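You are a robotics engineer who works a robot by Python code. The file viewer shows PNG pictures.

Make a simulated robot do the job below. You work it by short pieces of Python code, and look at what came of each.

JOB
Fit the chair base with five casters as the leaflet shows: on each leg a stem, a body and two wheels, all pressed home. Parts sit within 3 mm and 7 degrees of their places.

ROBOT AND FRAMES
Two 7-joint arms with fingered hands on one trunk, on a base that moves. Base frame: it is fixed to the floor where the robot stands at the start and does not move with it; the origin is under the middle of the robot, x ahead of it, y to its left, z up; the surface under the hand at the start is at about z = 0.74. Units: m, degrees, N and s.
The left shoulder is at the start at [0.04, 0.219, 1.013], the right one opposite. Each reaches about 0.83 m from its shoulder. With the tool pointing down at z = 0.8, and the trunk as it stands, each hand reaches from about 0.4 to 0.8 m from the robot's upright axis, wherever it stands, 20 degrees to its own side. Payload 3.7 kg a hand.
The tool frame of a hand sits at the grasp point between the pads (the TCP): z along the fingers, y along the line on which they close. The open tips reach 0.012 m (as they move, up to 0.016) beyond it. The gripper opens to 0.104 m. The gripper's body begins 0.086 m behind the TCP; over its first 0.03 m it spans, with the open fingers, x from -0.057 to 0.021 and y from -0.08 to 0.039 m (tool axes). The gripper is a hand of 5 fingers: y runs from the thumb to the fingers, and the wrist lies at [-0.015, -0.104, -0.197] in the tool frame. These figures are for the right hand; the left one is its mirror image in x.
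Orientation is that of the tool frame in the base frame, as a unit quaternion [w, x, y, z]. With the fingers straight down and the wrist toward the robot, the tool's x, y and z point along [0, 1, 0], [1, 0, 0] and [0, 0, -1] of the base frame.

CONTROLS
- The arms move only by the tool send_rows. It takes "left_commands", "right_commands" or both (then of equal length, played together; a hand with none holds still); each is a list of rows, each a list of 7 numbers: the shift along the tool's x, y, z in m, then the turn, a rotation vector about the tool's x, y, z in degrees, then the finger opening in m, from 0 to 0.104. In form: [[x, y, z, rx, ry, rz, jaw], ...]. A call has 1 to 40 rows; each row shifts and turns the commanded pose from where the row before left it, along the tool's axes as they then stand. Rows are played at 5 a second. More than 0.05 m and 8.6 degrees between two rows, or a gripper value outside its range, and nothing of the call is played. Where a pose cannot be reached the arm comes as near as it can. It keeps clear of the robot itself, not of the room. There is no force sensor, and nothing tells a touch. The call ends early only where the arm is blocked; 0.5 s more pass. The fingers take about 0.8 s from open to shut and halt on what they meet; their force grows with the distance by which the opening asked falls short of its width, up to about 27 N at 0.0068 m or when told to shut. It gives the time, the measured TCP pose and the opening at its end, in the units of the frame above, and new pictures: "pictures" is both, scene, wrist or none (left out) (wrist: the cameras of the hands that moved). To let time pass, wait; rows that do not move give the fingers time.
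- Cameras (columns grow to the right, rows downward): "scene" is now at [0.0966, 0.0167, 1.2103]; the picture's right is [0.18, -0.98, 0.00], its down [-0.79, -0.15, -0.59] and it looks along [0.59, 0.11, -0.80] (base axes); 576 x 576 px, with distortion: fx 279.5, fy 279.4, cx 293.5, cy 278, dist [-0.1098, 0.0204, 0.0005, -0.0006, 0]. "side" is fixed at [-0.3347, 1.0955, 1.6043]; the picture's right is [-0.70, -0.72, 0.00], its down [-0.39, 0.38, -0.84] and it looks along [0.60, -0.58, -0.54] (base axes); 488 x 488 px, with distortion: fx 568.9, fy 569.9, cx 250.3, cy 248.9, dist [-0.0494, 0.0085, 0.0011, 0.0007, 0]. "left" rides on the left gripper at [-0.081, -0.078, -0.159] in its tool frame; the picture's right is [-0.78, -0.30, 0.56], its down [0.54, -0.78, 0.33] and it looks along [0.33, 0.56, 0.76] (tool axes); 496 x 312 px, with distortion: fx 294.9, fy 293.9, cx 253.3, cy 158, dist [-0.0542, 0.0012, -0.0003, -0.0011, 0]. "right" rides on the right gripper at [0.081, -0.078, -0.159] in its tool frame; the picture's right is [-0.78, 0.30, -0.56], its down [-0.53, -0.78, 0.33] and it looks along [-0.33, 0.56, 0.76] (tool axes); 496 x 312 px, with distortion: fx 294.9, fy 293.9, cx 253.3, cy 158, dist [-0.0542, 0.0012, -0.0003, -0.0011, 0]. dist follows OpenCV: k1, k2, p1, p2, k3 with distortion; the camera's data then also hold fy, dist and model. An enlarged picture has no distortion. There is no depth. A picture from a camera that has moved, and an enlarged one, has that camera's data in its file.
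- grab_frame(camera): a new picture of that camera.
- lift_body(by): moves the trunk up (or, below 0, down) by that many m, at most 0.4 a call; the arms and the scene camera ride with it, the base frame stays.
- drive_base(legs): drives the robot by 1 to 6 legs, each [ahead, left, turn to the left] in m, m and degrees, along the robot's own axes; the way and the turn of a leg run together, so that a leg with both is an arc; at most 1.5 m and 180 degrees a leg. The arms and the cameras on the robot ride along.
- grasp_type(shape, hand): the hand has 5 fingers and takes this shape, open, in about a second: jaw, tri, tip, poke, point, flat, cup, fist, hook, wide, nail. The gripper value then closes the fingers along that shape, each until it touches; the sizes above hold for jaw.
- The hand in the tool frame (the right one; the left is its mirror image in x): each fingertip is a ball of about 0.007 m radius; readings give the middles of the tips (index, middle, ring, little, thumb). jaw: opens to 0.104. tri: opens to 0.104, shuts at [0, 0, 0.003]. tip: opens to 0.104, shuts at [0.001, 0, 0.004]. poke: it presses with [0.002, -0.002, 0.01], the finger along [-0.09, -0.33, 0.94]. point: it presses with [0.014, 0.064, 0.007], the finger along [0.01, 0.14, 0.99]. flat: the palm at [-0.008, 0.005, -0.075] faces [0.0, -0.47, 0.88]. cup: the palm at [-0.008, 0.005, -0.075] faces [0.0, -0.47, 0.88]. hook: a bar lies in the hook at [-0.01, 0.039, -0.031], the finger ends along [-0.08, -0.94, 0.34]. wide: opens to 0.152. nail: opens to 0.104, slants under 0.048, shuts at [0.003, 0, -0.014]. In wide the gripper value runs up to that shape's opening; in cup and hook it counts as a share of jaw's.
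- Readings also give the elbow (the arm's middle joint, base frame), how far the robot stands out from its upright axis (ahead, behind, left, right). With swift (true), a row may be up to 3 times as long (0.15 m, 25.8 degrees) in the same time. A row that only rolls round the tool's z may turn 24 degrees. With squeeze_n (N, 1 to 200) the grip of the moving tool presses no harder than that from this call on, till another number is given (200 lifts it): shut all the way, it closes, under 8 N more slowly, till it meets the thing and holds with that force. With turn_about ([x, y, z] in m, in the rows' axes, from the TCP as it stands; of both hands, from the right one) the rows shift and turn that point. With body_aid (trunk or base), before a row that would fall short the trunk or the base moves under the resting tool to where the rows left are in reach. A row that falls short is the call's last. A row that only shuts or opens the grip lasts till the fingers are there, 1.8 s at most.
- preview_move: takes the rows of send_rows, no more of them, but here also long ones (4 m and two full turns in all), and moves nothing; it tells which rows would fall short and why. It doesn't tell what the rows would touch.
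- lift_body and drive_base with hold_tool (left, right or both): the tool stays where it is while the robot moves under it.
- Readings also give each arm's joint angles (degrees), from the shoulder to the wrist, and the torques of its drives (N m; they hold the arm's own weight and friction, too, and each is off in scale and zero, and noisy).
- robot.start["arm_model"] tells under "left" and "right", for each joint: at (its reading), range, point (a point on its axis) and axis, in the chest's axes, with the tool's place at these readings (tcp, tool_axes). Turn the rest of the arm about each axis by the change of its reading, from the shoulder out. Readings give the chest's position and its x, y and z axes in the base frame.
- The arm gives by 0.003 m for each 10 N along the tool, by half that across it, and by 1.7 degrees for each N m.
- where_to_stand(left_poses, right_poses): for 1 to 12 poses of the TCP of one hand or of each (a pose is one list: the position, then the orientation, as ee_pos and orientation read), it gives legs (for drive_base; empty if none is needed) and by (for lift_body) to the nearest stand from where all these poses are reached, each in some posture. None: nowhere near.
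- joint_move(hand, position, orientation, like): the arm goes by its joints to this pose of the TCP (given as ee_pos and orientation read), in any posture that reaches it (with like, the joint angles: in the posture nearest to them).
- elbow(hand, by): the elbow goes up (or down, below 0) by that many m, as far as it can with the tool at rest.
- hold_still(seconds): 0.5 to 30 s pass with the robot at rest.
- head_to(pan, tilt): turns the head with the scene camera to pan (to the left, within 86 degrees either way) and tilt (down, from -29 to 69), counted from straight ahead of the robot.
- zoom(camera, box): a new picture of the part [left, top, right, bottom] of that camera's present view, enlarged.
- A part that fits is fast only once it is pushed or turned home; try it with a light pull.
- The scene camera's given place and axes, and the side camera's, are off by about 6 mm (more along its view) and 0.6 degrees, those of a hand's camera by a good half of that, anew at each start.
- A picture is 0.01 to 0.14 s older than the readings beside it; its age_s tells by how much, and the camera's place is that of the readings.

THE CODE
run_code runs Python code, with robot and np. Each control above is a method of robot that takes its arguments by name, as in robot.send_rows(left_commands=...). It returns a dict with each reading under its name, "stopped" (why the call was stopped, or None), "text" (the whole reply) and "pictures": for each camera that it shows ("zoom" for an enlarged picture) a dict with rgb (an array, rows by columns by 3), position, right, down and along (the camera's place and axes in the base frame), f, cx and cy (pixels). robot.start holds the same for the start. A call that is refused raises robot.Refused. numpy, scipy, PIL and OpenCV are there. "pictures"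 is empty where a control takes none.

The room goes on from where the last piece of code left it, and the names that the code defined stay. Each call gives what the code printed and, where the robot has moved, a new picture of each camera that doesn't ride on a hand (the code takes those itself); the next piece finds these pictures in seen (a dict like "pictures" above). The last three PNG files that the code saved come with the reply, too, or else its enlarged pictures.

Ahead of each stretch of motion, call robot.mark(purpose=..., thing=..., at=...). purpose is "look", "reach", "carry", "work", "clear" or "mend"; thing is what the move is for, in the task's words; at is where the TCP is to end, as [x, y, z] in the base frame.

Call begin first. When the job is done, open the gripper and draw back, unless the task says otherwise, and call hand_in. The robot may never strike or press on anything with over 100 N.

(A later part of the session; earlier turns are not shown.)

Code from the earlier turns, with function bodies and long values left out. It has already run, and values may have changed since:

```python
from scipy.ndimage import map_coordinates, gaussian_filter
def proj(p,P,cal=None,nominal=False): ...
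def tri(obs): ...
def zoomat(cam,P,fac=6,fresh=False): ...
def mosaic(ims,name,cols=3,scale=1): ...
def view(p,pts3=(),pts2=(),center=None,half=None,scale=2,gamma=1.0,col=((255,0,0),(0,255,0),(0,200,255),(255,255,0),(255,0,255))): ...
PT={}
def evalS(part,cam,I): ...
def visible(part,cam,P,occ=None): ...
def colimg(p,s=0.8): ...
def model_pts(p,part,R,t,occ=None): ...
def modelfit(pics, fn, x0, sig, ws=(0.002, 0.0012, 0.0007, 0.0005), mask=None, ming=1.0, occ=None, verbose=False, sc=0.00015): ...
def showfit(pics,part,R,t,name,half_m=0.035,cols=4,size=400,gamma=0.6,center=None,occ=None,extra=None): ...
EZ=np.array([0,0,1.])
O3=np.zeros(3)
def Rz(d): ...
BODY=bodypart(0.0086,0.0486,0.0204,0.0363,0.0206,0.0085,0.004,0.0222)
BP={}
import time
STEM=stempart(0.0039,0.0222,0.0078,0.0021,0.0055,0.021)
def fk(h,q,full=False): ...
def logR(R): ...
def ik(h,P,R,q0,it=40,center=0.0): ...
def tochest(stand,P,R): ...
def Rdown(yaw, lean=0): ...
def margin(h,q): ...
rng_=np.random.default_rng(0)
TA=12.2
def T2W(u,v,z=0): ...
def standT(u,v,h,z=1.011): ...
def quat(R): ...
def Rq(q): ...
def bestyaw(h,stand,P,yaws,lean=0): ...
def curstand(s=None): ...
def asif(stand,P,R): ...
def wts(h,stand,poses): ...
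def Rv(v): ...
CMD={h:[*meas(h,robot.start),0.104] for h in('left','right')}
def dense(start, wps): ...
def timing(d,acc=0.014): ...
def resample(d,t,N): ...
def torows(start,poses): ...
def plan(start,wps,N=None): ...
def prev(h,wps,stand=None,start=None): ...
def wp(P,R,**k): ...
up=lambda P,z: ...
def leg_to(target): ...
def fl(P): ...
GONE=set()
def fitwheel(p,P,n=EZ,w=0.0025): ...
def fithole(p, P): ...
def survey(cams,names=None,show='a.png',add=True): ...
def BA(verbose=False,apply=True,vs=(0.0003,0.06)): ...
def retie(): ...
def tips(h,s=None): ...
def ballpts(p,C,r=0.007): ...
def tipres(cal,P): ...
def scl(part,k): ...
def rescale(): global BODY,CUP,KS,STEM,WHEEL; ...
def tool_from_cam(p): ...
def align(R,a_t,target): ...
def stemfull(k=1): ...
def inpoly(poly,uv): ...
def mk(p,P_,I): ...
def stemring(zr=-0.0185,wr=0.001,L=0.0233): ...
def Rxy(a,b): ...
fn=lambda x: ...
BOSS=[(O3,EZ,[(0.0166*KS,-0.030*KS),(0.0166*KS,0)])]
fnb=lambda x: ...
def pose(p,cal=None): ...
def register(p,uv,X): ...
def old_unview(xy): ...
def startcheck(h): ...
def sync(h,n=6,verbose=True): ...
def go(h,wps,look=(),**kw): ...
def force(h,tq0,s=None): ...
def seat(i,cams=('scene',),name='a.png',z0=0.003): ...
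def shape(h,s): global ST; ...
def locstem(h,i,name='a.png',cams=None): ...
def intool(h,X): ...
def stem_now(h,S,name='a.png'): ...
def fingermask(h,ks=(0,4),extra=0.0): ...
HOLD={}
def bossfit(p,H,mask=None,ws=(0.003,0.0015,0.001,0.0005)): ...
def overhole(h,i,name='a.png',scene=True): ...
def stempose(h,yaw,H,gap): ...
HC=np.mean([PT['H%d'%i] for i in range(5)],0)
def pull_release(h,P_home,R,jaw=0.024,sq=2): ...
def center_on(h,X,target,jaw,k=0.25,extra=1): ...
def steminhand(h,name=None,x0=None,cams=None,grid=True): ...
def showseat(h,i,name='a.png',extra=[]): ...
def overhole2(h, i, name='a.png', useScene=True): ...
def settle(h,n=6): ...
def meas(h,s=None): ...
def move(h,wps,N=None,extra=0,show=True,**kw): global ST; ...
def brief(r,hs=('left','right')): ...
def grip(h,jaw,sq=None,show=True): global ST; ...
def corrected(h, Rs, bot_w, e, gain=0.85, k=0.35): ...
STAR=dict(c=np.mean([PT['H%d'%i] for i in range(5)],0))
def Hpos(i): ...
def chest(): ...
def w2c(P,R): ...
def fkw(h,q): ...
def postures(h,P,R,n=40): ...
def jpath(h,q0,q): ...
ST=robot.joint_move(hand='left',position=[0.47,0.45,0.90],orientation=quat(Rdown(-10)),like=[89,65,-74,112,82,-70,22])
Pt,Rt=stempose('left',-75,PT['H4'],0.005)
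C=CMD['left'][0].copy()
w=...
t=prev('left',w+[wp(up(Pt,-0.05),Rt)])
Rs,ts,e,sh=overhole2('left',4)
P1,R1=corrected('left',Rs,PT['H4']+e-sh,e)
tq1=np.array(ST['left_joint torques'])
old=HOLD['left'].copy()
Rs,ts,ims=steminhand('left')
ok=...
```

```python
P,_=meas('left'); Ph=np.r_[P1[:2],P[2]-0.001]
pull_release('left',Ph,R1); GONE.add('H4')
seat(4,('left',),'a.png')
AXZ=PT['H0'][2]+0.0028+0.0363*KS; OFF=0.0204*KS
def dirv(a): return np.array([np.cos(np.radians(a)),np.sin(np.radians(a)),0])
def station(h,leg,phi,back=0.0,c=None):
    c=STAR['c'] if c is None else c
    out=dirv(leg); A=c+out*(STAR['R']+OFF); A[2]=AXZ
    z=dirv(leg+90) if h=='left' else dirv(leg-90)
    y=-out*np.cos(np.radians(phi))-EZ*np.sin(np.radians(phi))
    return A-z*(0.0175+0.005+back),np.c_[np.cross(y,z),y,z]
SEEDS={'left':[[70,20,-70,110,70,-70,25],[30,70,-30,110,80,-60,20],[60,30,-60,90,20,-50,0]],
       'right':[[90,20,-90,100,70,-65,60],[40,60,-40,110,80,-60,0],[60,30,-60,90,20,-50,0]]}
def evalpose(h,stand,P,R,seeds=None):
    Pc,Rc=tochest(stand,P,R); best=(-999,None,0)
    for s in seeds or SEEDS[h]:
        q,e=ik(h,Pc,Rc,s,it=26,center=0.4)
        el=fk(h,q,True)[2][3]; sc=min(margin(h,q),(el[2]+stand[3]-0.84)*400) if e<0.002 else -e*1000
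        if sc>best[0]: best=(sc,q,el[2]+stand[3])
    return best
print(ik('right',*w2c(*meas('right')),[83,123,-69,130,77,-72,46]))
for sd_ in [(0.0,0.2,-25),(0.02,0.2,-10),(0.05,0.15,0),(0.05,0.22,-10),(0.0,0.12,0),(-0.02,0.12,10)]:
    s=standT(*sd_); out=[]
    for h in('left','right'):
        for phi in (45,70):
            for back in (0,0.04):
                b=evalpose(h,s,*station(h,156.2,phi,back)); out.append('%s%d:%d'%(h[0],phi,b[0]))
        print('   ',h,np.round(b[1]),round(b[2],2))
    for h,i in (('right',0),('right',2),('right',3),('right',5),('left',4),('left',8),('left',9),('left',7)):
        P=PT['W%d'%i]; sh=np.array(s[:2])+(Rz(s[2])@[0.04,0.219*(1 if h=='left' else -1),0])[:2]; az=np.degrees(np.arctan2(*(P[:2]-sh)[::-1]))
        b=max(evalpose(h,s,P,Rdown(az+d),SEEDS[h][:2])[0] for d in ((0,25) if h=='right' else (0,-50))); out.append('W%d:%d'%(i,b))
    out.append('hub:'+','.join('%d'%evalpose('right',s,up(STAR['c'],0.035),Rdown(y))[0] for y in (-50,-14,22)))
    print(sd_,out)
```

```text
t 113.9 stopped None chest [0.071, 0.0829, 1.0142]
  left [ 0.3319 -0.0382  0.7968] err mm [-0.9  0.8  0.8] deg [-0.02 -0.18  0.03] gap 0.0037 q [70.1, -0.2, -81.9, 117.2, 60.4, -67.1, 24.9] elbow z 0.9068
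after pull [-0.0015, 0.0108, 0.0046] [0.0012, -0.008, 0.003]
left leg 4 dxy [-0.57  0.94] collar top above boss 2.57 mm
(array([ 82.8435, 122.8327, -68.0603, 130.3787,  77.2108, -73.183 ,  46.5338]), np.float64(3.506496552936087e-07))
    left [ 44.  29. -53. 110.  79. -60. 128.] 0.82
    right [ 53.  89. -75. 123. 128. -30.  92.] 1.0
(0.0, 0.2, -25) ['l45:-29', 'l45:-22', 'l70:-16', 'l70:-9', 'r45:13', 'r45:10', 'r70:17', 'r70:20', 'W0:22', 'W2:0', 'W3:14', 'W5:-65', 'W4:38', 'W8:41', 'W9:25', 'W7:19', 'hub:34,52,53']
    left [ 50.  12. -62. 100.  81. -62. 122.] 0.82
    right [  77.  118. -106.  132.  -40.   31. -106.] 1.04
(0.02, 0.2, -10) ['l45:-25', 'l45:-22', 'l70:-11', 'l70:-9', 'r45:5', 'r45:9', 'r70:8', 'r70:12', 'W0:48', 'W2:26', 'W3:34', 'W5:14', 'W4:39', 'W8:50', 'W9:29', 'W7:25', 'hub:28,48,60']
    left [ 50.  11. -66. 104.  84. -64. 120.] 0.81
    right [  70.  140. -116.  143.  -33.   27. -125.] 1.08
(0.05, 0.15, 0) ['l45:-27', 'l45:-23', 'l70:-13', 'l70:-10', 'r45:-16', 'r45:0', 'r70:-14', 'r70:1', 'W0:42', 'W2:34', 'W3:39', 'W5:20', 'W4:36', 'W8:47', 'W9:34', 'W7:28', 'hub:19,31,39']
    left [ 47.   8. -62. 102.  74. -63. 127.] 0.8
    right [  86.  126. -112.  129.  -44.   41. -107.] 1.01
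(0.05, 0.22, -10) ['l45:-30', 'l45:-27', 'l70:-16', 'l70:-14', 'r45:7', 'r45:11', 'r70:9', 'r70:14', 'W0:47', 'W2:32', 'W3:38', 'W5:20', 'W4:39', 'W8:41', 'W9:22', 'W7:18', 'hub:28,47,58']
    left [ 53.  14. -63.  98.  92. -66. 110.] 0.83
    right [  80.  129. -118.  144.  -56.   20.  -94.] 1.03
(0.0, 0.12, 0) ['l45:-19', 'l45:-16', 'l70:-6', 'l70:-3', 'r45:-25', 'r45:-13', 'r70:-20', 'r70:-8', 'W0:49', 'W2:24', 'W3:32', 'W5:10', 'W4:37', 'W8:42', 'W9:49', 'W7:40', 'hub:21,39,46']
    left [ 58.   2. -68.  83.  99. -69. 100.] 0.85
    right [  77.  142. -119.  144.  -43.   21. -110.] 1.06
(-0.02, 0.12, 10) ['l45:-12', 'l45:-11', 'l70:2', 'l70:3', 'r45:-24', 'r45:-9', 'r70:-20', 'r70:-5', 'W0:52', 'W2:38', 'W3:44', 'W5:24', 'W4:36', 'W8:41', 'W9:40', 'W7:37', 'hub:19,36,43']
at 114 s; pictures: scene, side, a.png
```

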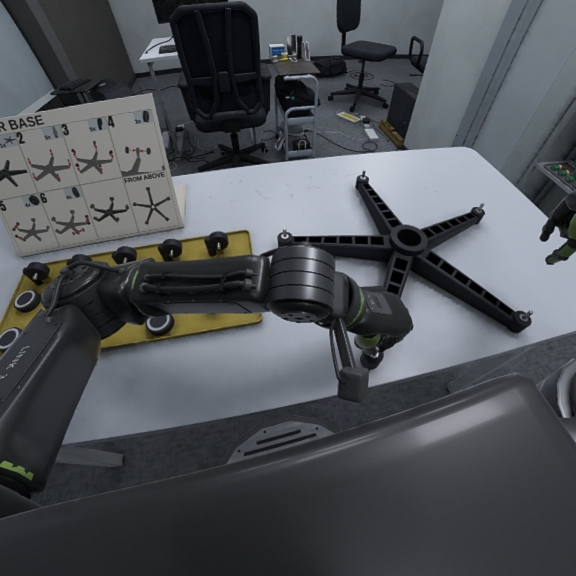

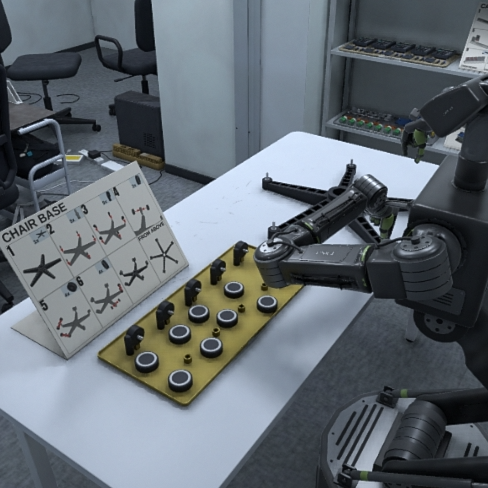

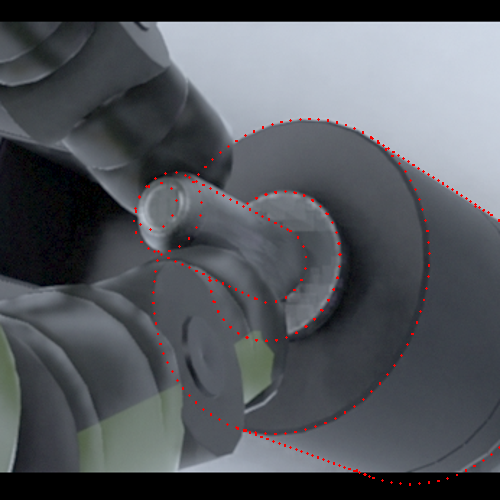

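```python
def legang(i): return STAR['a']-72*i
GR={'a':(90,np.array([0.0045,0,0.039])),'b':(0,np.array([0.0162,0,0.0366])),'c':(180,np.array([0.0162,0,0.0366]))}
def bodygrasp(base,ang,kind):
    d,o=GR[kind]; return up(base+Rz(ang)@o,0.004),Rdown(ang+d)
def bodytrip(h,bi,li,kind,turn=None,hi=0.075):
    Pg,Rg=bodygrasp(BP[bi][:3],BP[bi][3],kind); Pp,Rp=bodygrasp(up(Hpos(li),0.0028),legang(li),kind)
    y0=BP[bi][3]+GR[kind][0]; y1=legang(li)+GR[kind][0]; d=(y1-y0+180)%360-180
    if turn is not None and d*turn<0: d+=360*turn
    return Pg,Rg,Pp,Rp,y0,d
C=CMD['left'][0].copy(); R1=CMD['left'][1]
for bi,li,kind,turn in [(4,4,'a',None),(3,4,'a',None),(4,4,'c',None),(3,0,'c',-1),(4,0,'c',-1),(2,0,'b',1),(3,0,'b',1),(2,0,'c',-1)]:
    Pg,Rg,Pp,Rp,y0,d=bodytrip('left',bi,li,kind,turn); mid=np.array([0.5,0.3,0.9]) if li==4 else up((Pg+Pp)/2,0.09)
    w=[wp(up(C,0.08),R1),wp([0.48,0.3,0.9],Rdown((y0-75)/2),r=0.2),wp(up(Pg,0.07),Rg),wp(Pg,Rg,r=0),wp(up(Pg,0.07),Rg),wp(mid,Rdown(y0+d/2),r=0.2),wp(up(Pp,0.05),Rp),wp(up(Pp,-0.015),Rp)]
    try: print(bi,li,kind,round(y0),round(d),prev('left',w)[:260])
    except Exception as ex: print(bi,li,kind,'ERR',ex)
```

```text
4 4 a 12 -126 46 rows: every row is in reach
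3 4 a 12 -126 43 rows: every row is in reach
4 4 c 102 -126 51 rows: left hand would fall short: row 38, 39, 40 (row 38: the arm would meet the robot's body; short by 0.018 m and 3.0 degrees; the last pose is in reach with the trunk moved by -0.15 m; with body_aid the robot looks for a place from which the rows are in 
3 0 c 102 -198 59 rows: every row is in reach
4 0 c 102 -198 59 rows: every row is in reach
2 0 b -78 162 44 rows: left hand would fall short: row 39 (row 39: joint 2, 6 at its end (1 is at the shoulder); short by 0.026 m and 2.0 degrees; no clear posture reaches the last pose from here; it does with the base 0.1 m ahead and 0.0 to the left; it does with the tool 
3 0 b -78 162 46 rows: left hand would fall short: row 39 (row 39: joint 2, 6 at its end (1 is at the shoulder); short by 0.028 m and 2.0 degrees; no clear posture reaches the last pose from here; it does with the base 0.1 m ahead and 0.0 to the left; it does with the tool 
2 0 c 102 -198 58 rows: every row is in reach
at 114 s; pictures: scene, side
```

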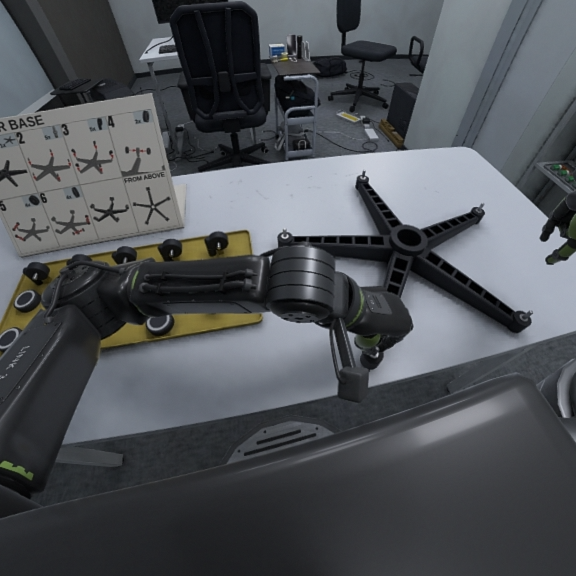

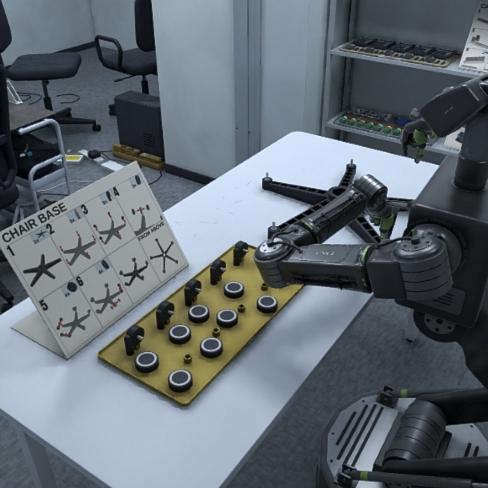

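```python
Sc=dict(robot.start['pictures']['scene'],cam='scene'); Sd=dict(robot.start['pictures']['side'],cam='side')
X,e_=tri([(Sc,(191,72)),(Sd,(136.3,161.5))]); print('leaflet top',Rz(-TA)@X,e_)
Pg,Rg,Pp,Rp,y0,d=bodytrip('left',4,4,'a')
robot.mark(purpose='reach',thing='body',at=fl(Pg))
w=[wp(up(C,0.007),R1,jaw=0.018,v=0.01,r=0.002),wp(up(C,0.085),R1,jaw=0.03,r=0.04),wp([0.46,0.3,0.89],Rdown(-30),r=0.2),wp(up(Pg,0.085),Rg,jaw=0.036,r=0.04),wp(up(Pg,0.04),Rg,v=0.025)]
go('left',w,look=[wp(Pg,Rg)])
def locbody(h,base,ang,name='a.png',mask=True):
    p=zoomat(h,base+Rz(ang)@[0.013,0,0.03],3.2); fm=fingermask(h)
    fn=lambda x:(BODY,Rz(x[2]),np.r_[x[:2],base[2]])
    x,sd,dat=modelfit([p],fn,[*base[:2],ang],[.002,.002,2],ws=(0.002,0.0012,0.0007,0.0005),mask=fm,verbose=True)
    print('body vs map',np.round((x[:2]-base[:2])*1000,1),round(x[2]-ang,1),'post in tool',np.round(intool(h,np.r_[x[:2],base[2]])*1000,1))
    showfit([p],*fn(x),name,size=650,half_m=0.042,extra=[tips(h)[[0,4]]]); return np.r_[x[:2],base[2]],x[2]
Bb,Ba=locbody('left',BP[4][:3],BP[4][3])
seat(4,('scene',),'b.png')
```

```text
leaflet top [0.8713 0.2221 1.0044] [0.001 0.001]
t 119.9 stopped None chest [0.0695, 0.0856, 1.0126]
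  left [0.4908 0.6655 0.8296] err mm [0.7 1.9 2. ] deg [-0.18 -0.12 -0.07] gap 0.0362 q [71.4, 68.1, -61.9, 82.3, 76.4, -63.0, 9.1] elbow z 0.9793
inl [('left', 285, 316)]
body vs map [0.  0.1] 0.1 post in tool [ 3.1 -1.1 85. ]
scene leg 4 dxy [-0.16 -0.2 ] collar top above boss 1.44 mm
at 120 s; pictures: scene, side, a.png, b.png
```

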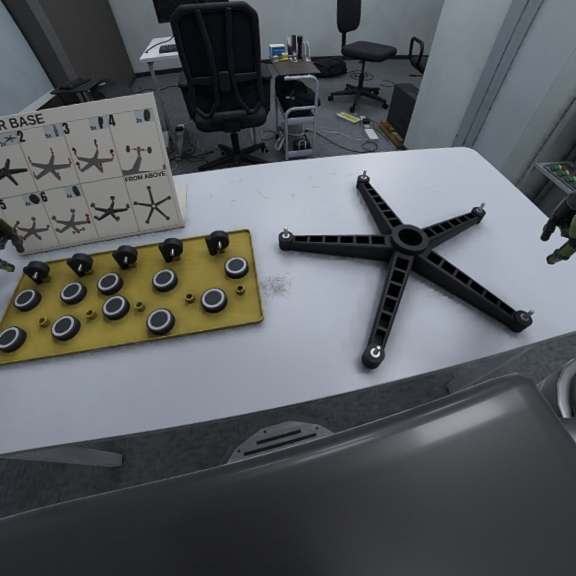

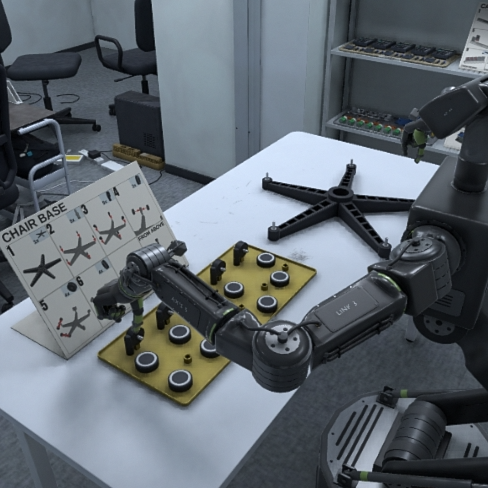

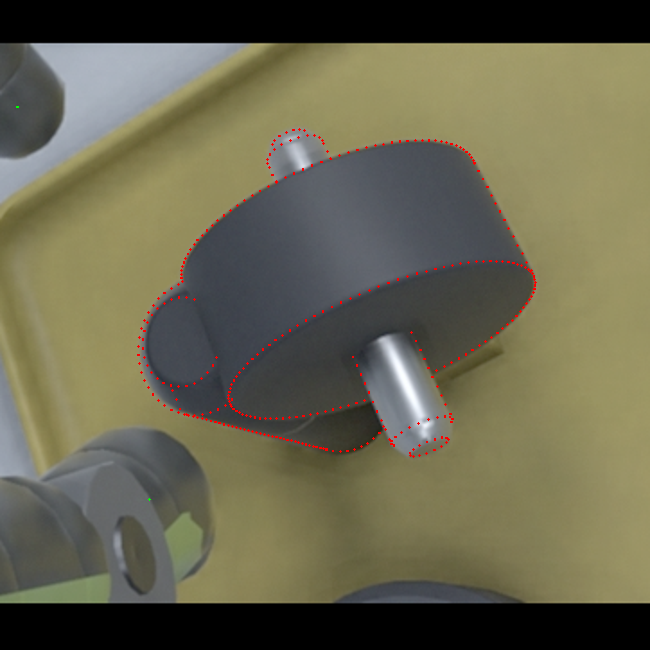

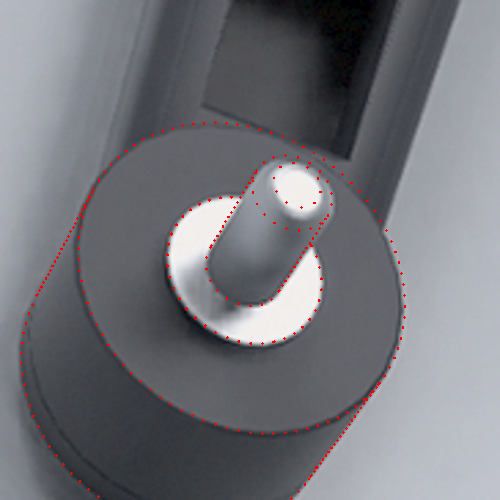

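```python
Pg,Rg=bodygrasp(Bb,Ba,'a'); Pg=Pg+[0,-0.0008,-0.0015]
go('left',[wp(Pg,Rg,jaw=0.03,v=0.02)])
Bb,Ba=locbody('left',Bb,Ba,None)
print('post in tool',intool('left',Bb))
grip('left',0,27)
HB={}
def setheld(h,base,Rb): P,R=meas(h); HB[h]=((base-P)@R,R.T@Rb)
def heldworld(h): P,R=meas(h); return P+R@HB[h][0],R@HB[h][1]
CEN=np.array([0.012,0,0.036])
def bodyfn(t0,R0):
    def fn(x):
        Rn=Rv(np.radians(x[3:6]))@R0; return BODY,Rn,t0+R0@CEN+x[:3]-Rn@CEN
    return fn
def bodyinhand(h,name='a.png',sz=0.0004):
    t0,R0=heldworld(h); p=zoomat(h,t0+R0@[0.013,0,0.03],2.8); fn=bodyfn(t0,R0)
    x,sd,dat=modelfit([p],fn,np.zeros(6),[.002,.002,sz,4,4,4],ws=(0.002,0.0012,0.0007,0.0005),mask=fingermask(h),verbose=True)
    _,Rb,tb=fn(x); setheld(h,tb,Rb); print('change mm',np.round(x[:3]*1000,1),'deg',np.round(x[3:],1),'| post in tool',np.round(HB[h][0]*1000,1),'axis',np.round(Rb[:,2],3),'ang %.1f'%np.degrees(np.arctan2(Rb[1,0],Rb[0,0])))
    return showfit([p],BODY,Rb,tb,name,size=600,half_m=0.042)
setheld('left',Bb,Rz(Ba)); bodyinhand('left')
```

```text
t 121.1 stopped None chest [0.0695, 0.0862, 1.0135]
  left [0.4896 0.6645 0.7884] err mm [-0.6  1.6  2.2] deg [-0.2  -0.08 -0.14] gap 0.0302 q [68.2, 68.6, -65.6, 82.5, 75.9, -56.3, 10.2] elbow z 0.9739
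inl [('left', 273, 318)]
body vs map [-0.2  0.6] -0.0 post in tool [ 4.3  0.4 43.7]
post in tool [0.0043 0.0004 0.0437]
t 122.6 stopped None chest [0.0696, 0.0862, 1.0135]
  left [0.4901 0.6627 0.7872] err mm [-0.1 -0.2  1. ] deg [-0.2  -0.1  -0.26] gap 0.0138 q [68.1, 68.7, -65.6, 82.6, 75.9, -56.1, 10.2] elbow z 0.9739
[[-0.0026, 0.0109, 0.0036], [0.0078, -0.0031, -0.0518], [0.025, -0.0077, -0.06], [0.0361, -0.0068, -0.0658], [0.0001, -0.0155, 0.0022]]
inl [('left', 107, 144)]
change mm [-1.  -2.3 -0.1] deg [-7.5  3.1 -3.5] | post in tool [-0.1 -3.6 43.7] axis [0.057 0.129 0.99 ] ang -81.1
at 123 s; pictures: scene, side, a.png
```

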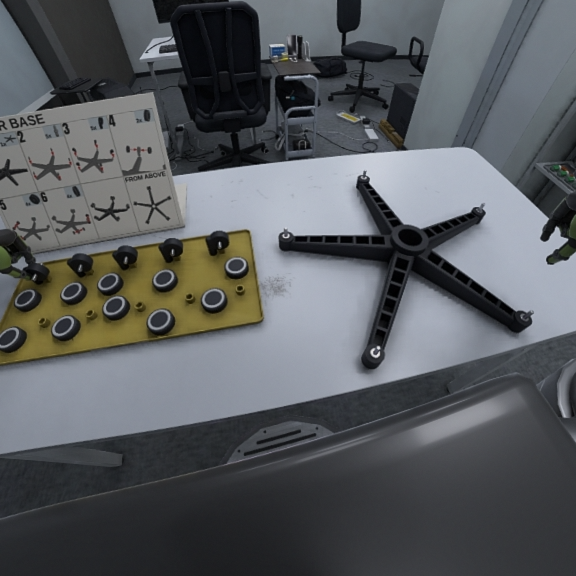

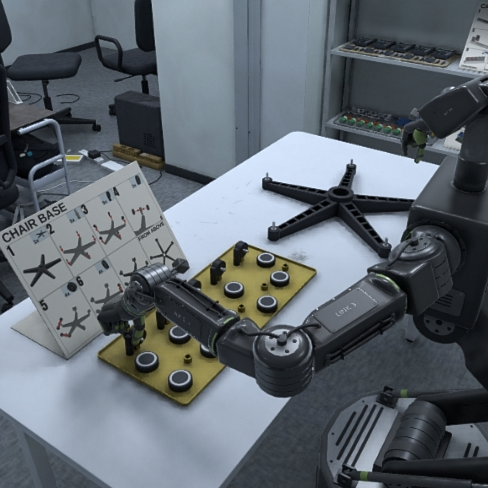

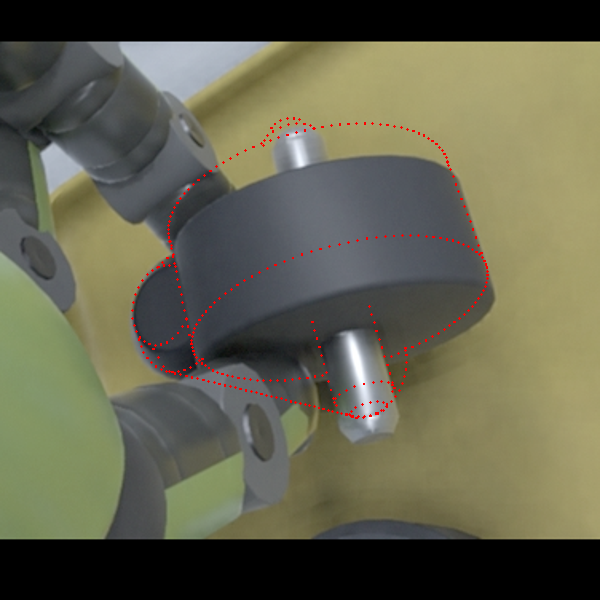

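```python
def edgescore(pics,part,R,t,I_list,d=0.0005):
    tot=0;n=0
    for p,(I,cam) in zip(pics,I_list):
        o=pose(p)[1]; P,T=evalS(part,(o-t)@R,I); P=P@R.T+t; T=T@R.T; Nn=np.cross(P-o,T); Nn/=np.linalg.norm(Nn,axis=1)[:,None]+1e-9
        q1=proj(p,P+Nn*d);q2=proj(p,P-Nn*d)
        v=np.sqrt(sum((map_coordinates(c,q1[:,::-1].T,order=1,mode='nearest')-map_coordinates(c,q2[:,::-1].T,order=1,mode='nearest'))**2 for c in colimg(p,1.5)))
        tot+=np.minimum(v,40).sum(); n+=len(v)
    return tot/n
def cem(pics,fn,x0,sig,mask=None,it=7,N=220,keep=18,occ=None):
    x=np.array(x0,float); C=np.diag(np.array(sig,float)**2)
    for k in range(it):
        part,R,t=fn(x); IL=[]
        for p in pics:
            I,P,T=model_pts(p,part,R,t,occ); m=mask(p,P,I) if mask else np.ones(len(I),bool); IL.append((I[m][::2],None))
        d=max(0.002*0.72**k,0.0005); Xs=rng_.multivariate_normal(x,C,N); Xs[0]=x
        s=np.array([edgescore(pics,*fn(v),IL,d)-0.15*(((v-x0)/sig)**2).sum() for v in Xs]); E=Xs[np.argsort(-s)[:keep]]
        C=0.7*np.cov((E-x).T,bias=True)+0.7*np.outer(E.mean(0)-x,E.mean(0)-x)*0.3+0.25*C; x=E.mean(0)
    return x
def bodyinhand(h,name='a.png',sz=0.0004,cams=None,wide=1.0):
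    t0,R0=heldworld(h); c=t0+R0@[0.013,0,0.03]; pics=[p for p in [zoomat(k,c,2.6 if k==h else 6) for k in cams or (h,)] if p is not None]; fn=bodyfn(t0,R0); fm=fingermask(h)
    x=np.zeros(6)
    if wide: x=cem(pics[:1],fn,x,np.array([.002,.002,max(sz,0.0003),5,5,5])*wide,fm)
    x,sd,dat=modelfit(pics,fn,x,[.002,.002,sz,4,4,4],ws=(0.0015,0.001,0.0007,0.0005),mask=fm,verbose=True)
    _,Rb,tb=fn(x); setheld(h,tb,Rb); print('change mm',np.round(x[:3]*1000,1),'deg',np.round(x[3:],1),'| post in tool',np.round(HB[h][0]*1000,1),'axis',np.round(Rb[:,2],3),'ang %.1f'%np.degrees(np.arctan2(Rb[1,0],Rb[0,0])))
    return showfit(pics,BODY,Rb,tb,name,size=520,half_m=0.042)
settle('left'); setheld('left',Bb,Rz(Ba)); t0=time.time(); bodyinhand('left',cams=('left','scene','side'),wide=1.3); print(time.time()-t0)
```

```text
inl [('left', 117, 175), ('scene', 214, 244), ('side', 203, 238)]
change mm [-2.  -1.9  0.4] deg [ 3.1 -1.8 -2.7] | post in tool [ 6.2 -0.3 41.6] axis [-0.033 -0.053  0.998] ang -80.6
19.31476330757141
at 127 s; pictures: a.png
```

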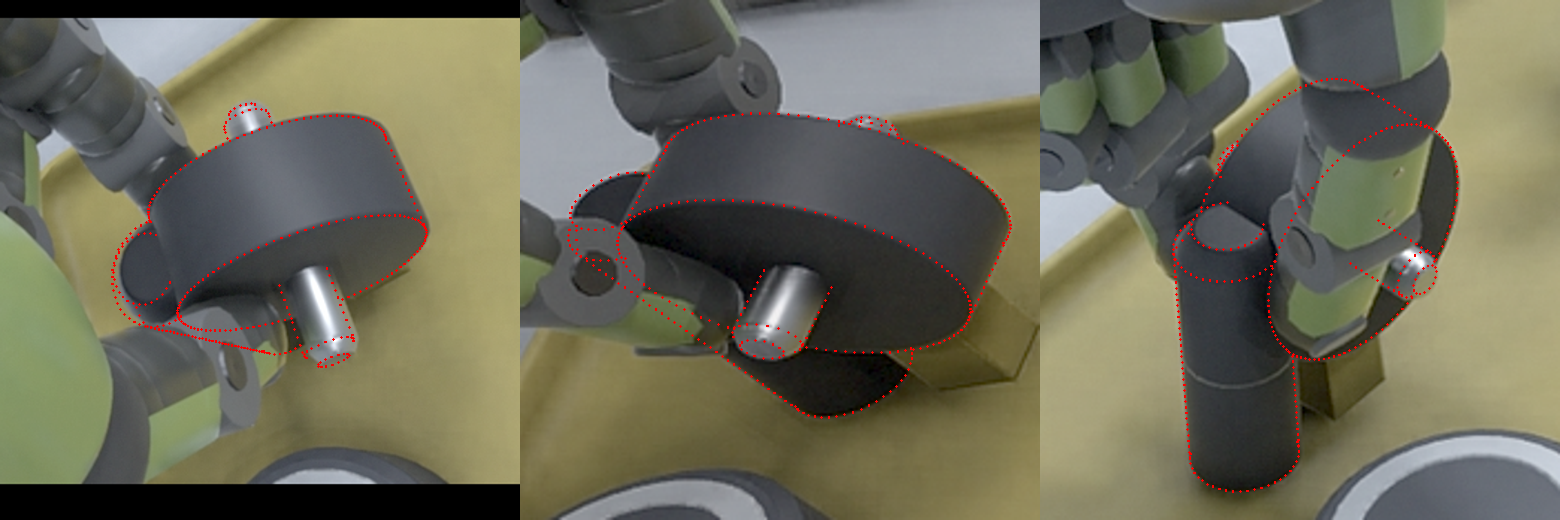

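```python
def bodypose(h,H,ang,gap):
    # hand pose that puts the socket's mouth gap above the collar
    Rt=Rz(ang)@HB[h][1].T; return up(H,0.0028+gap)-Rt@HB[h][0],Rt
PIN=0.0224
BOSSPIN=BOSS+[(np.array([0,0,0.0028]),a,pr) for o,a,pr in [STEM[0],(O3,EZ,[(0.0079,-0.0028),(0.0079,0)])]]
def overpin(h,i,cams=None,name='a.png',wide=0.8):
    H=PT['H%d'%i]; bodyinhand(h,None,wide=wide); tb,Rb=heldworld(h); fm=fingermask(h)
    occ=[(tb+Rb@o,Rb@a,[(r+0.001,hh) for r,hh in pr]) for o,a,pr in BODY]
    pics=[]; sh=None; c=(H+tb+Rb@[0.012,0,0.04])/2
    for k in cams or (h,'scene'):
        p=zoomat(k,c,2.2 if k==h else 6)
        if p is None: continue
        def m(p,X,I):
            ok=~((I[:,0]==0)&(I[:,1]==0)&(I[:,2]==0))&~((I[:,0]==2)&(I[:,2]==0)); d=(X-H)[:,:2]; inw=(HC-H)[:2]; inw/=np.linalg.norm(inw)
            return ok&~((d@inw>0.008)&(X[:,2]<H[2]-0.003))&fm(p,X,I)&visible([],pose(p)[1],X,occ)
        x,sd,dat=modelfit([p],lambda x:(BOSSPIN,np.eye(3),np.r_[x,H[2]]),H[:2],[.003]*2,ws=(0.003,0.0015,0.001,0.0005),mask=m,verbose=True)
        p['dt']=H-np.r_[x,H[2]]; print(k,'tie',np.round(p['dt']*1000,1)); pics.append(p)
        if sh is None: sh=p['dt']
    fn=bodyfn(tb+sh,Rb)
    x,sd,dat=modelfit(pics,fn,np.zeros(6),[.002,.002,.0015 if len(pics)>1 else 0.0002,3,3,3],ws=(0.002,0.0012,0.0007,0.0005),mask=lambda p,X,I:fm(p,X-sh,I),verbose=True)
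    _,Rb,tb=fn(x); setheld(h,tb-sh,Rb); ang=np.degrees(np.arctan2(Rb[1,0],Rb[0,0])); da=(ang-legang(i)+180)%360-180
    e=tb-up(H,0.0028); print('socket - collar mm',np.round(e*1000,1),'axis',np.round(Rb[:,2],3),'yaw off %.1f'%da,'sd',np.round(sd[:3]*1000,2),np.round(sd[3:],2))
    ims=[]
    for p in pics:
        ims+=showfit([p],BODY,Rb,tb,None,size=650,half_m=0.055,center=c,extra=[model_pts(p,BOSSPIN,np.eye(3),H)[1]])
    mosaic(ims,name); return Rb,tb,e,sh,da
STAR['c']=STAR['c']+[-0.0004,0.0005,0]; STAR['a']-=0.2
C=CMD['left'][0].copy(); Rc=CMD['left'][1]
Pt,Rt=bodypose('left',PT['H4'],legang(4),PIN+0.007)
robot.mark(purpose='carry',thing='body',at=fl(Pt))
w=[wp(up(C,0.015),Rc,v=0.012,r=0.004),wp(up(C,0.09),Rc,r=0.04),wp([0.46,0.3,0.89],Rdown(-52),r=0.2),wp(up(Pt,0.04),Rt,r=0.025),wp(Pt,Rt,v=0.015)]
go('left',w,look=[wp(up(Pt,-0.05),Rt)]); print(ST['left_fingertips'])
Rb,tb,e,sh,da=overpin('left',4,wide=1.2)
```

```text
t 133.2 stopped None chest [0.0699, 0.0835, 1.0186]
  left [ 0.3246 -0.0388  0.8505] err mm [-1.5  2.2  2. ] deg [-0.25 -0.16 -0.13] gap 0.0082 q [91.1, -6.8, -85.2, 99.3, 107.2, -62.8, -23.1] elbow z 1.0261
[[-0.0027, 0.008, 0.0038], [0.0074, -0.0022, -0.0593], [0.0242, -0.0044, -0.0657], [0.0375, -0.0053, -0.0713], [-0.0006, -0.0113, 0.0017]]
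inl [('left', 170, 214)]
change mm [-0.7  0.1 -0.4] deg [ -0.1 -10.6   1.5] | post in tool [11.4 -2.9 39.2] axis [-0.187  0.004  0.982] ang 157.0
inl [('left', 101, 110)]
left tie [ 0.  -2.3  0. ]
inl [('scene', 49, 69)]
scene tie [-0.1 -0.1  0. ]
inl [('left', 162, 195), ('scene', 153, 215)]
socket - collar mm [ 5.1 -0.3 32.6] axis [-0.209 -0.006  0.978] yaw off 0.0 sd [0.06 0.08 0.18] [0.13 0.24 0.14]
at 133 s; pictures: scene, side, a.png
```

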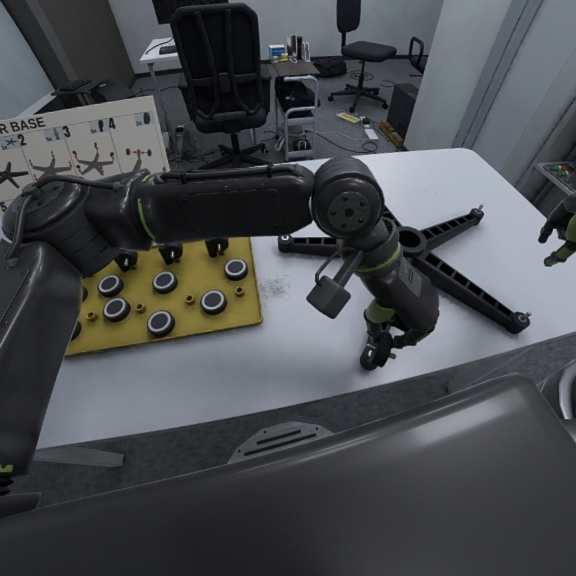

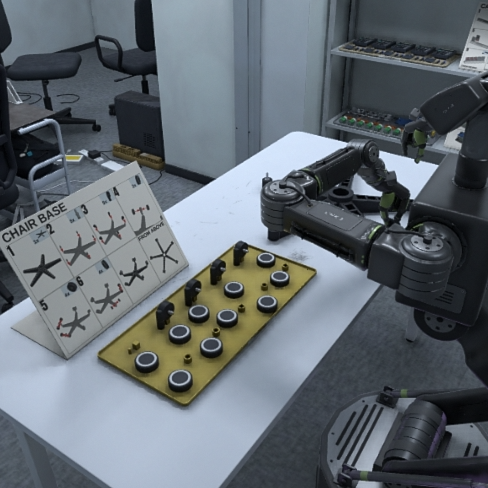

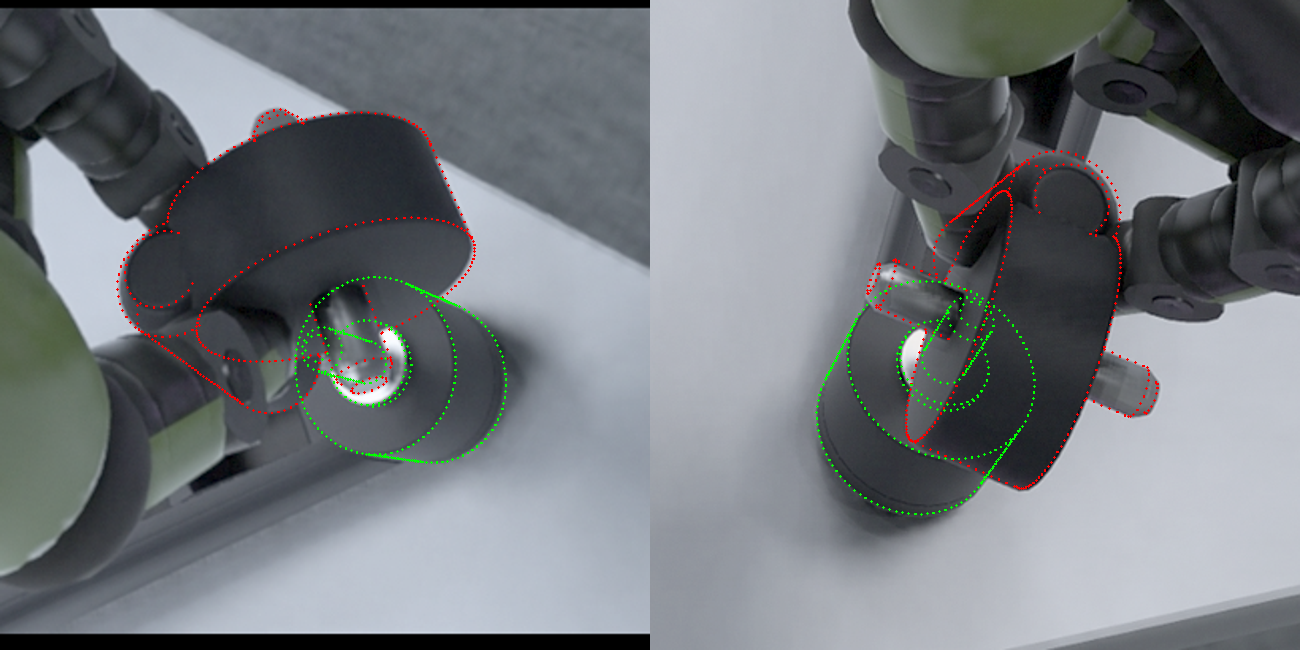

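```python
c=tb+Rb@[0.008,0,0.03]; T=tips('left')
ims=[]
for k,f in (('left',3),('scene',6),('side',6)):
    p=zoomat(k,c,f); Rc_,o=pose(p); half=int(0.045*p['f']/((c-o)@Rc_[:,2])); ims.append(view(p,[T[[0,4]]],center=c,half=half,scale=350/half,gamma=0.5))
mosaic(ims[:2],'a.png'); ims[2].save('b.png')
print('tips in body frame',np.round((T[[0,4]]-(tb-sh))@Rb*1000,1))
```

```text
tips in body frame [[ 4.6 10.8 36.7]
 [ 2.7 -8.7 37.3]]
at 133 s; pictures: a.png, b.png
```

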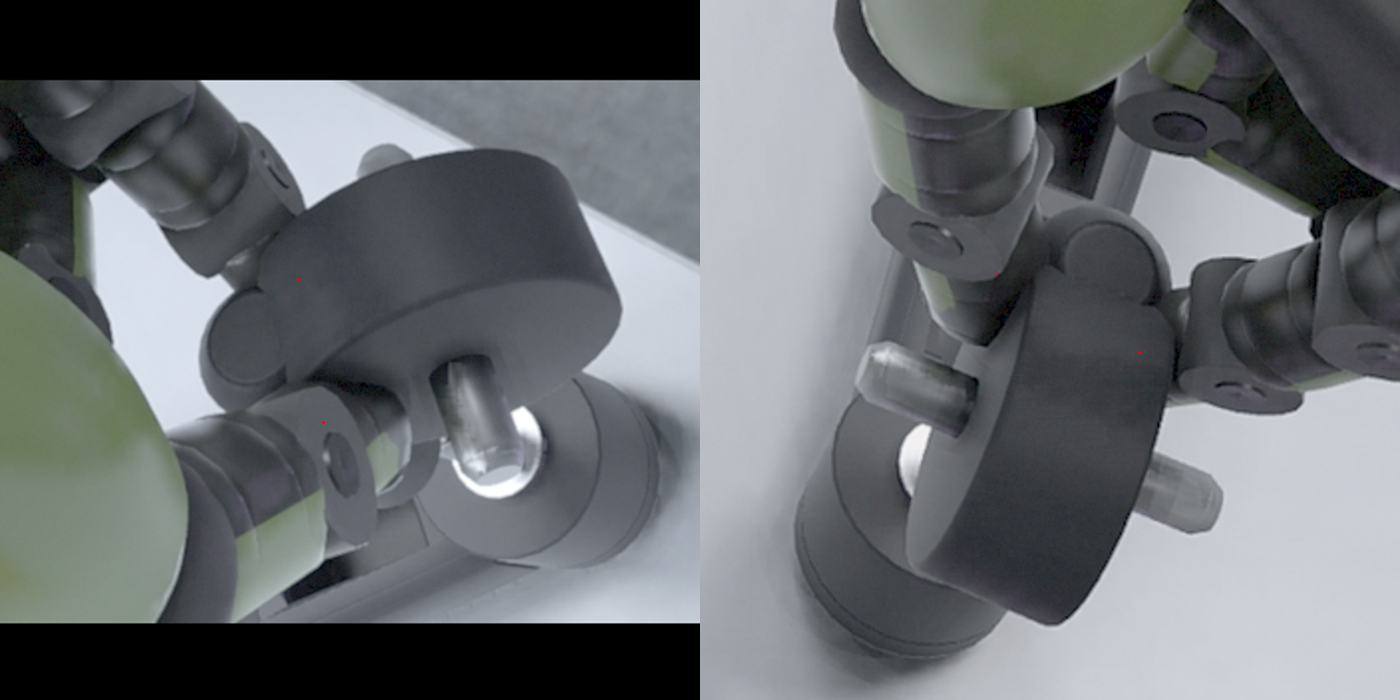

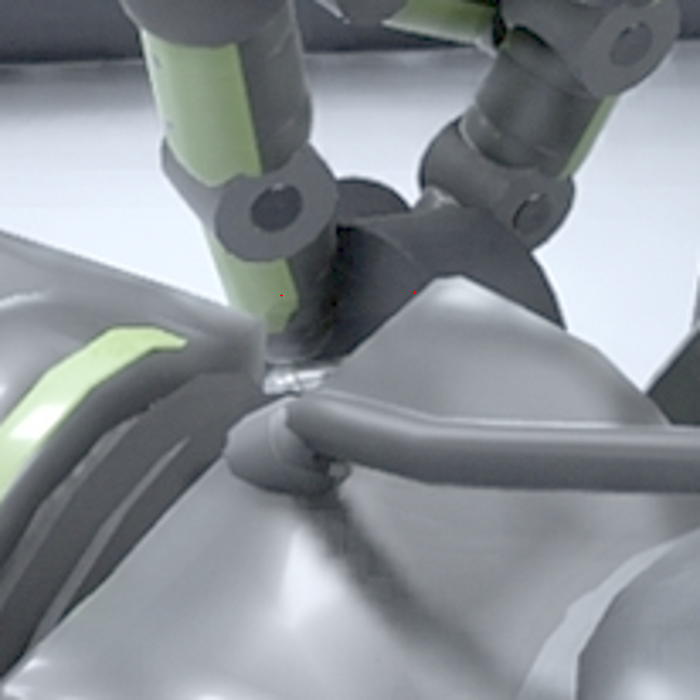

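```python
H=PT['H4']; h='left'
def tiepics(h,i,c,occ,cams,fm):
    H=PT['H%d'%i]; pics=[]
    for k in cams:
        p=zoomat(k,c,2.4 if k==h else 6)
        if p is None: continue
        def m(p,X,I):
            ok=~((I[:,0]==0)&(I[:,1]==0)&(I[:,2]==0))&~((I[:,0]==2)&(I[:,2]==0)); d=(X-H)[:,:2]; inw=(HC-H)[:2]; inw/=np.linalg.norm(inw)
            return ok&~((d@inw>0.008)&(X[:,2]<H[2]-0.003))&fm(p,X,I)&visible([],pose(p)[1],X,occ)
        x,sd,dat=modelfit([p],lambda x:(BOSSPIN,np.eye(3),np.r_[x,H[2]]),H[:2],[.003]*2,ws=(0.003,0.0015,0.001,0.0005),mask=m,verbose=True)
        p['dt']=H-np.r_[x,H[2]]; print(k,'tie',np.round(p['dt']*1000,1)); pics.append(p)
    return pics
occ=[(tb+Rb@o,Rb@a,[(r+0.001,hh) for r,hh in pr]) for o,a,pr in BODY]
fm=fingermask(h); pics=tiepics(h,4,(H+tb+Rb@[0.012,0,0.04])/2,occ,('left','scene'),fm); sh=pics[0]['dt']
fm2=fingermask(h,extra=-0.002); ims=[]; cands=[]
ax=tb+Rb@[OFF,0,0.0366]
for pitch in (0,-4,-8):
    Rk=Rv(Rb[:,1]*np.radians(pitch))@Rb; tk=ax-Rk@[OFF,0,0.0366]; fn=bodyfn(tk,Rk)
    x,sd,dat=modelfit(pics,fn,np.zeros(6),[.002,.002,.0015,3,3,3],ws=(0.0012,0.0008,0.0005),mask=lambda p,X,I:fm2(p,X-sh,I),verbose=True)
    _,Rk,tk=fn(x); print(pitch,np.round((tk-up(H,0.0028))*1000,1),np.round(Rk[:,2],3)); cands.append((Rk,tk))
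    ims+=showfit(pics,BODY,Rk,tk,None,size=480,half_m=0.04,center=c,gamma=0.5)
mosaic(ims[0::2]+ims[1::2],'a.png',cols=3)
```

```text
inl [('left', 106, 118)]
left tie [ 0.  -2.3  0. ]
inl [('scene', 64, 80)]
scene tie [-0.1 -0.1  0. ]
inl [('left', 181, 224), ('scene', 161, 223)]
0 [ 5.1 -0.3 32.5] [-0.208 -0.006  0.978]
inl [('left', 168, 210), ('scene', 160, 231)]
-4 [ 4.1  0.2 31.9] [-0.18  -0.018  0.984]
inl [('left', 153, 207), ('scene', 169, 242)]
-8 [ 2.   1.1 30.1] [-0.118 -0.045  0.992]
at 133 s; pictures: a.png
```

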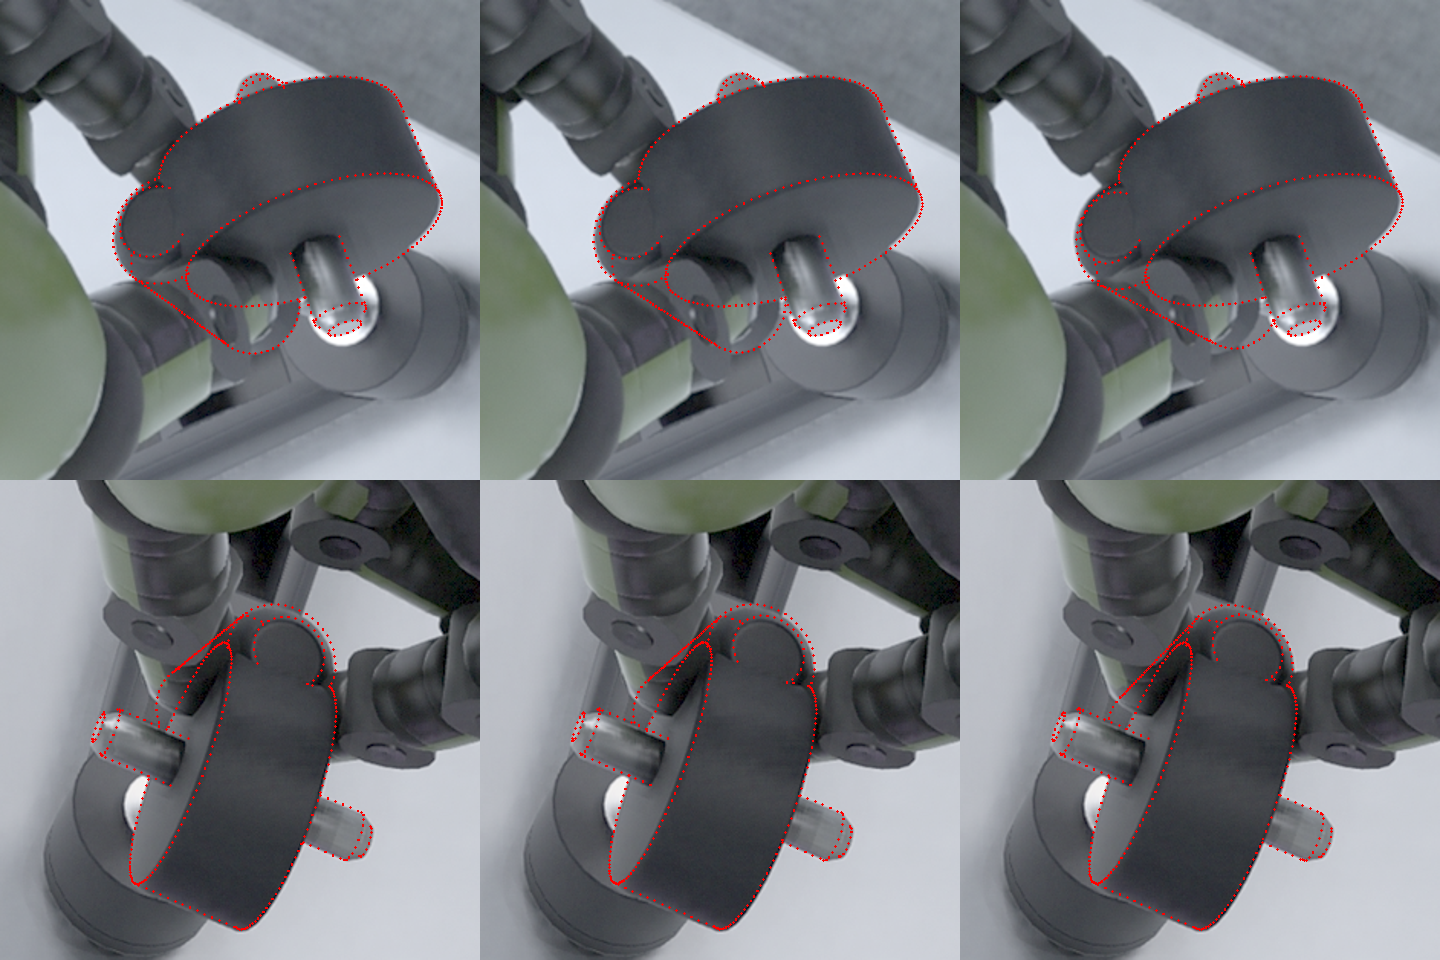

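```python
Rb=cands[0][0]@Rv(logR(cands[0][0].T@cands[1][0])/2); tb=(cands[0][1]+cands[1][1])/2; setheld('left',tb-sh,Rb)
def bodycorr(h,i,Rb,tb,sh,gap,gain=1.0,k=0.3):
    P,R=meas(h); Pc,Rc=CMD[h][:2]; dR=Rv(logR(Rz(legang(i))@Rb.T)*gain); b=tb-sh
    e=tb-up(PT['H%d'%i],0.0028+gap)
    return Pc+(b+dR@(P-b)-P)-e+k*(P-Pc)*[1,1,0],dR@Rc
P1,R1=bodycorr('left',4,Rb,tb,sh,PIN+0.003)
go('left',[wp(P1,R1,v=0.006,w=4)],look=[wp(up(P1,-0.045),R1)],squeeze_n=16); print(ST['left_fingertips'])
def overpin(h,i,cams=None,name='a.png',wide=0.6):
    H=PT['H%d'%i]; bodyinhand(h,None,wide=wide); tb,Rb=heldworld(h); fm=fingermask(h); fm2=fingermask(h,extra=-0.0015)
    occ=[(tb+Rb@o,Rb@a,[(r+0.001,hh) for r,hh in pr]) for o,a,pr in BODY]; c=(H+tb+Rb@[0.012,0,0.04])/2
    pics=tiepics(h,i,c,occ,cams or (h,'scene'),fm); sh=pics[0]['dt']; fn=bodyfn(tb+sh,Rb)
    x,sd,dat=modelfit(pics,fn,np.zeros(6),[.002,.002,.0015 if len(pics)>1 else 0.0002,3,3,3],ws=(0.002,0.0012,0.0007,0.0005),mask=lambda p,X,I:fm2(p,X-sh,I),verbose=True)
    _,Rb,tb=fn(x); setheld(h,tb-sh,Rb); ang=np.degrees(np.arctan2(Rb[1,0],Rb[0,0])); da=(ang-legang(i)+180)%360-180
    e=tb-up(H,0.0028); print('socket - collar mm',np.round(e*1000,1),'axis',np.round(Rb[:,2],3),'yaw off %.1f'%da)
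    ims=[]
    for p in pics: ims+=showfit([p],BODY,Rb,tb,None,size=650,half_m=0.05,center=c,gamma=0.5,extra=[model_pts(p,BOSSPIN,np.eye(3),H,occ)[1]])
    mosaic(ims,name); return Rb,tb,e,sh,da
Rb,tb,e,sh,da=overpin('left',4)
```

```text
t 134.7 stopped None chest [0.07, 0.0818, 1.0173]
  left [ 0.327  -0.0386  0.8454] err mm [-2.2  1.1  2.3] deg [ 0.03 -0.05 -0.02] gap 0.0101 q [88.4, -7.6, -86.4, 90.6, 119.2, -65.5, -31.3] elbow z 1.0111
[[-0.0006, 0.0089, 0.0043], [0.0074, -0.0022, -0.0593], [0.0242, -0.0044, -0.0657], [0.0375, -0.0053, -0.0713], [-0.0005, -0.012, 0.0012]]
inl [('left', 188, 216)]
change mm [ 0.6 -0.4 -0. ] deg [-1.6 -1.2  2.8] | post in tool [13.2 -2.6 40. ] axis [-0.019  0.022  1.   ] ang 158.9
inl [('left', 110, 117)]
left tie [ 1.1 -2.4  0. ]
inl [('scene', 54, 64)]
scene tie [-0.  -0.1  0. ]
inl [('left', 164, 219), ('scene', 194, 237)]
socket - collar mm [ 1.8 -1.  25.6] axis [-0.034  0.016  0.999] yaw off 2.8
at 135 s; pictures: scene, side, a.png
```

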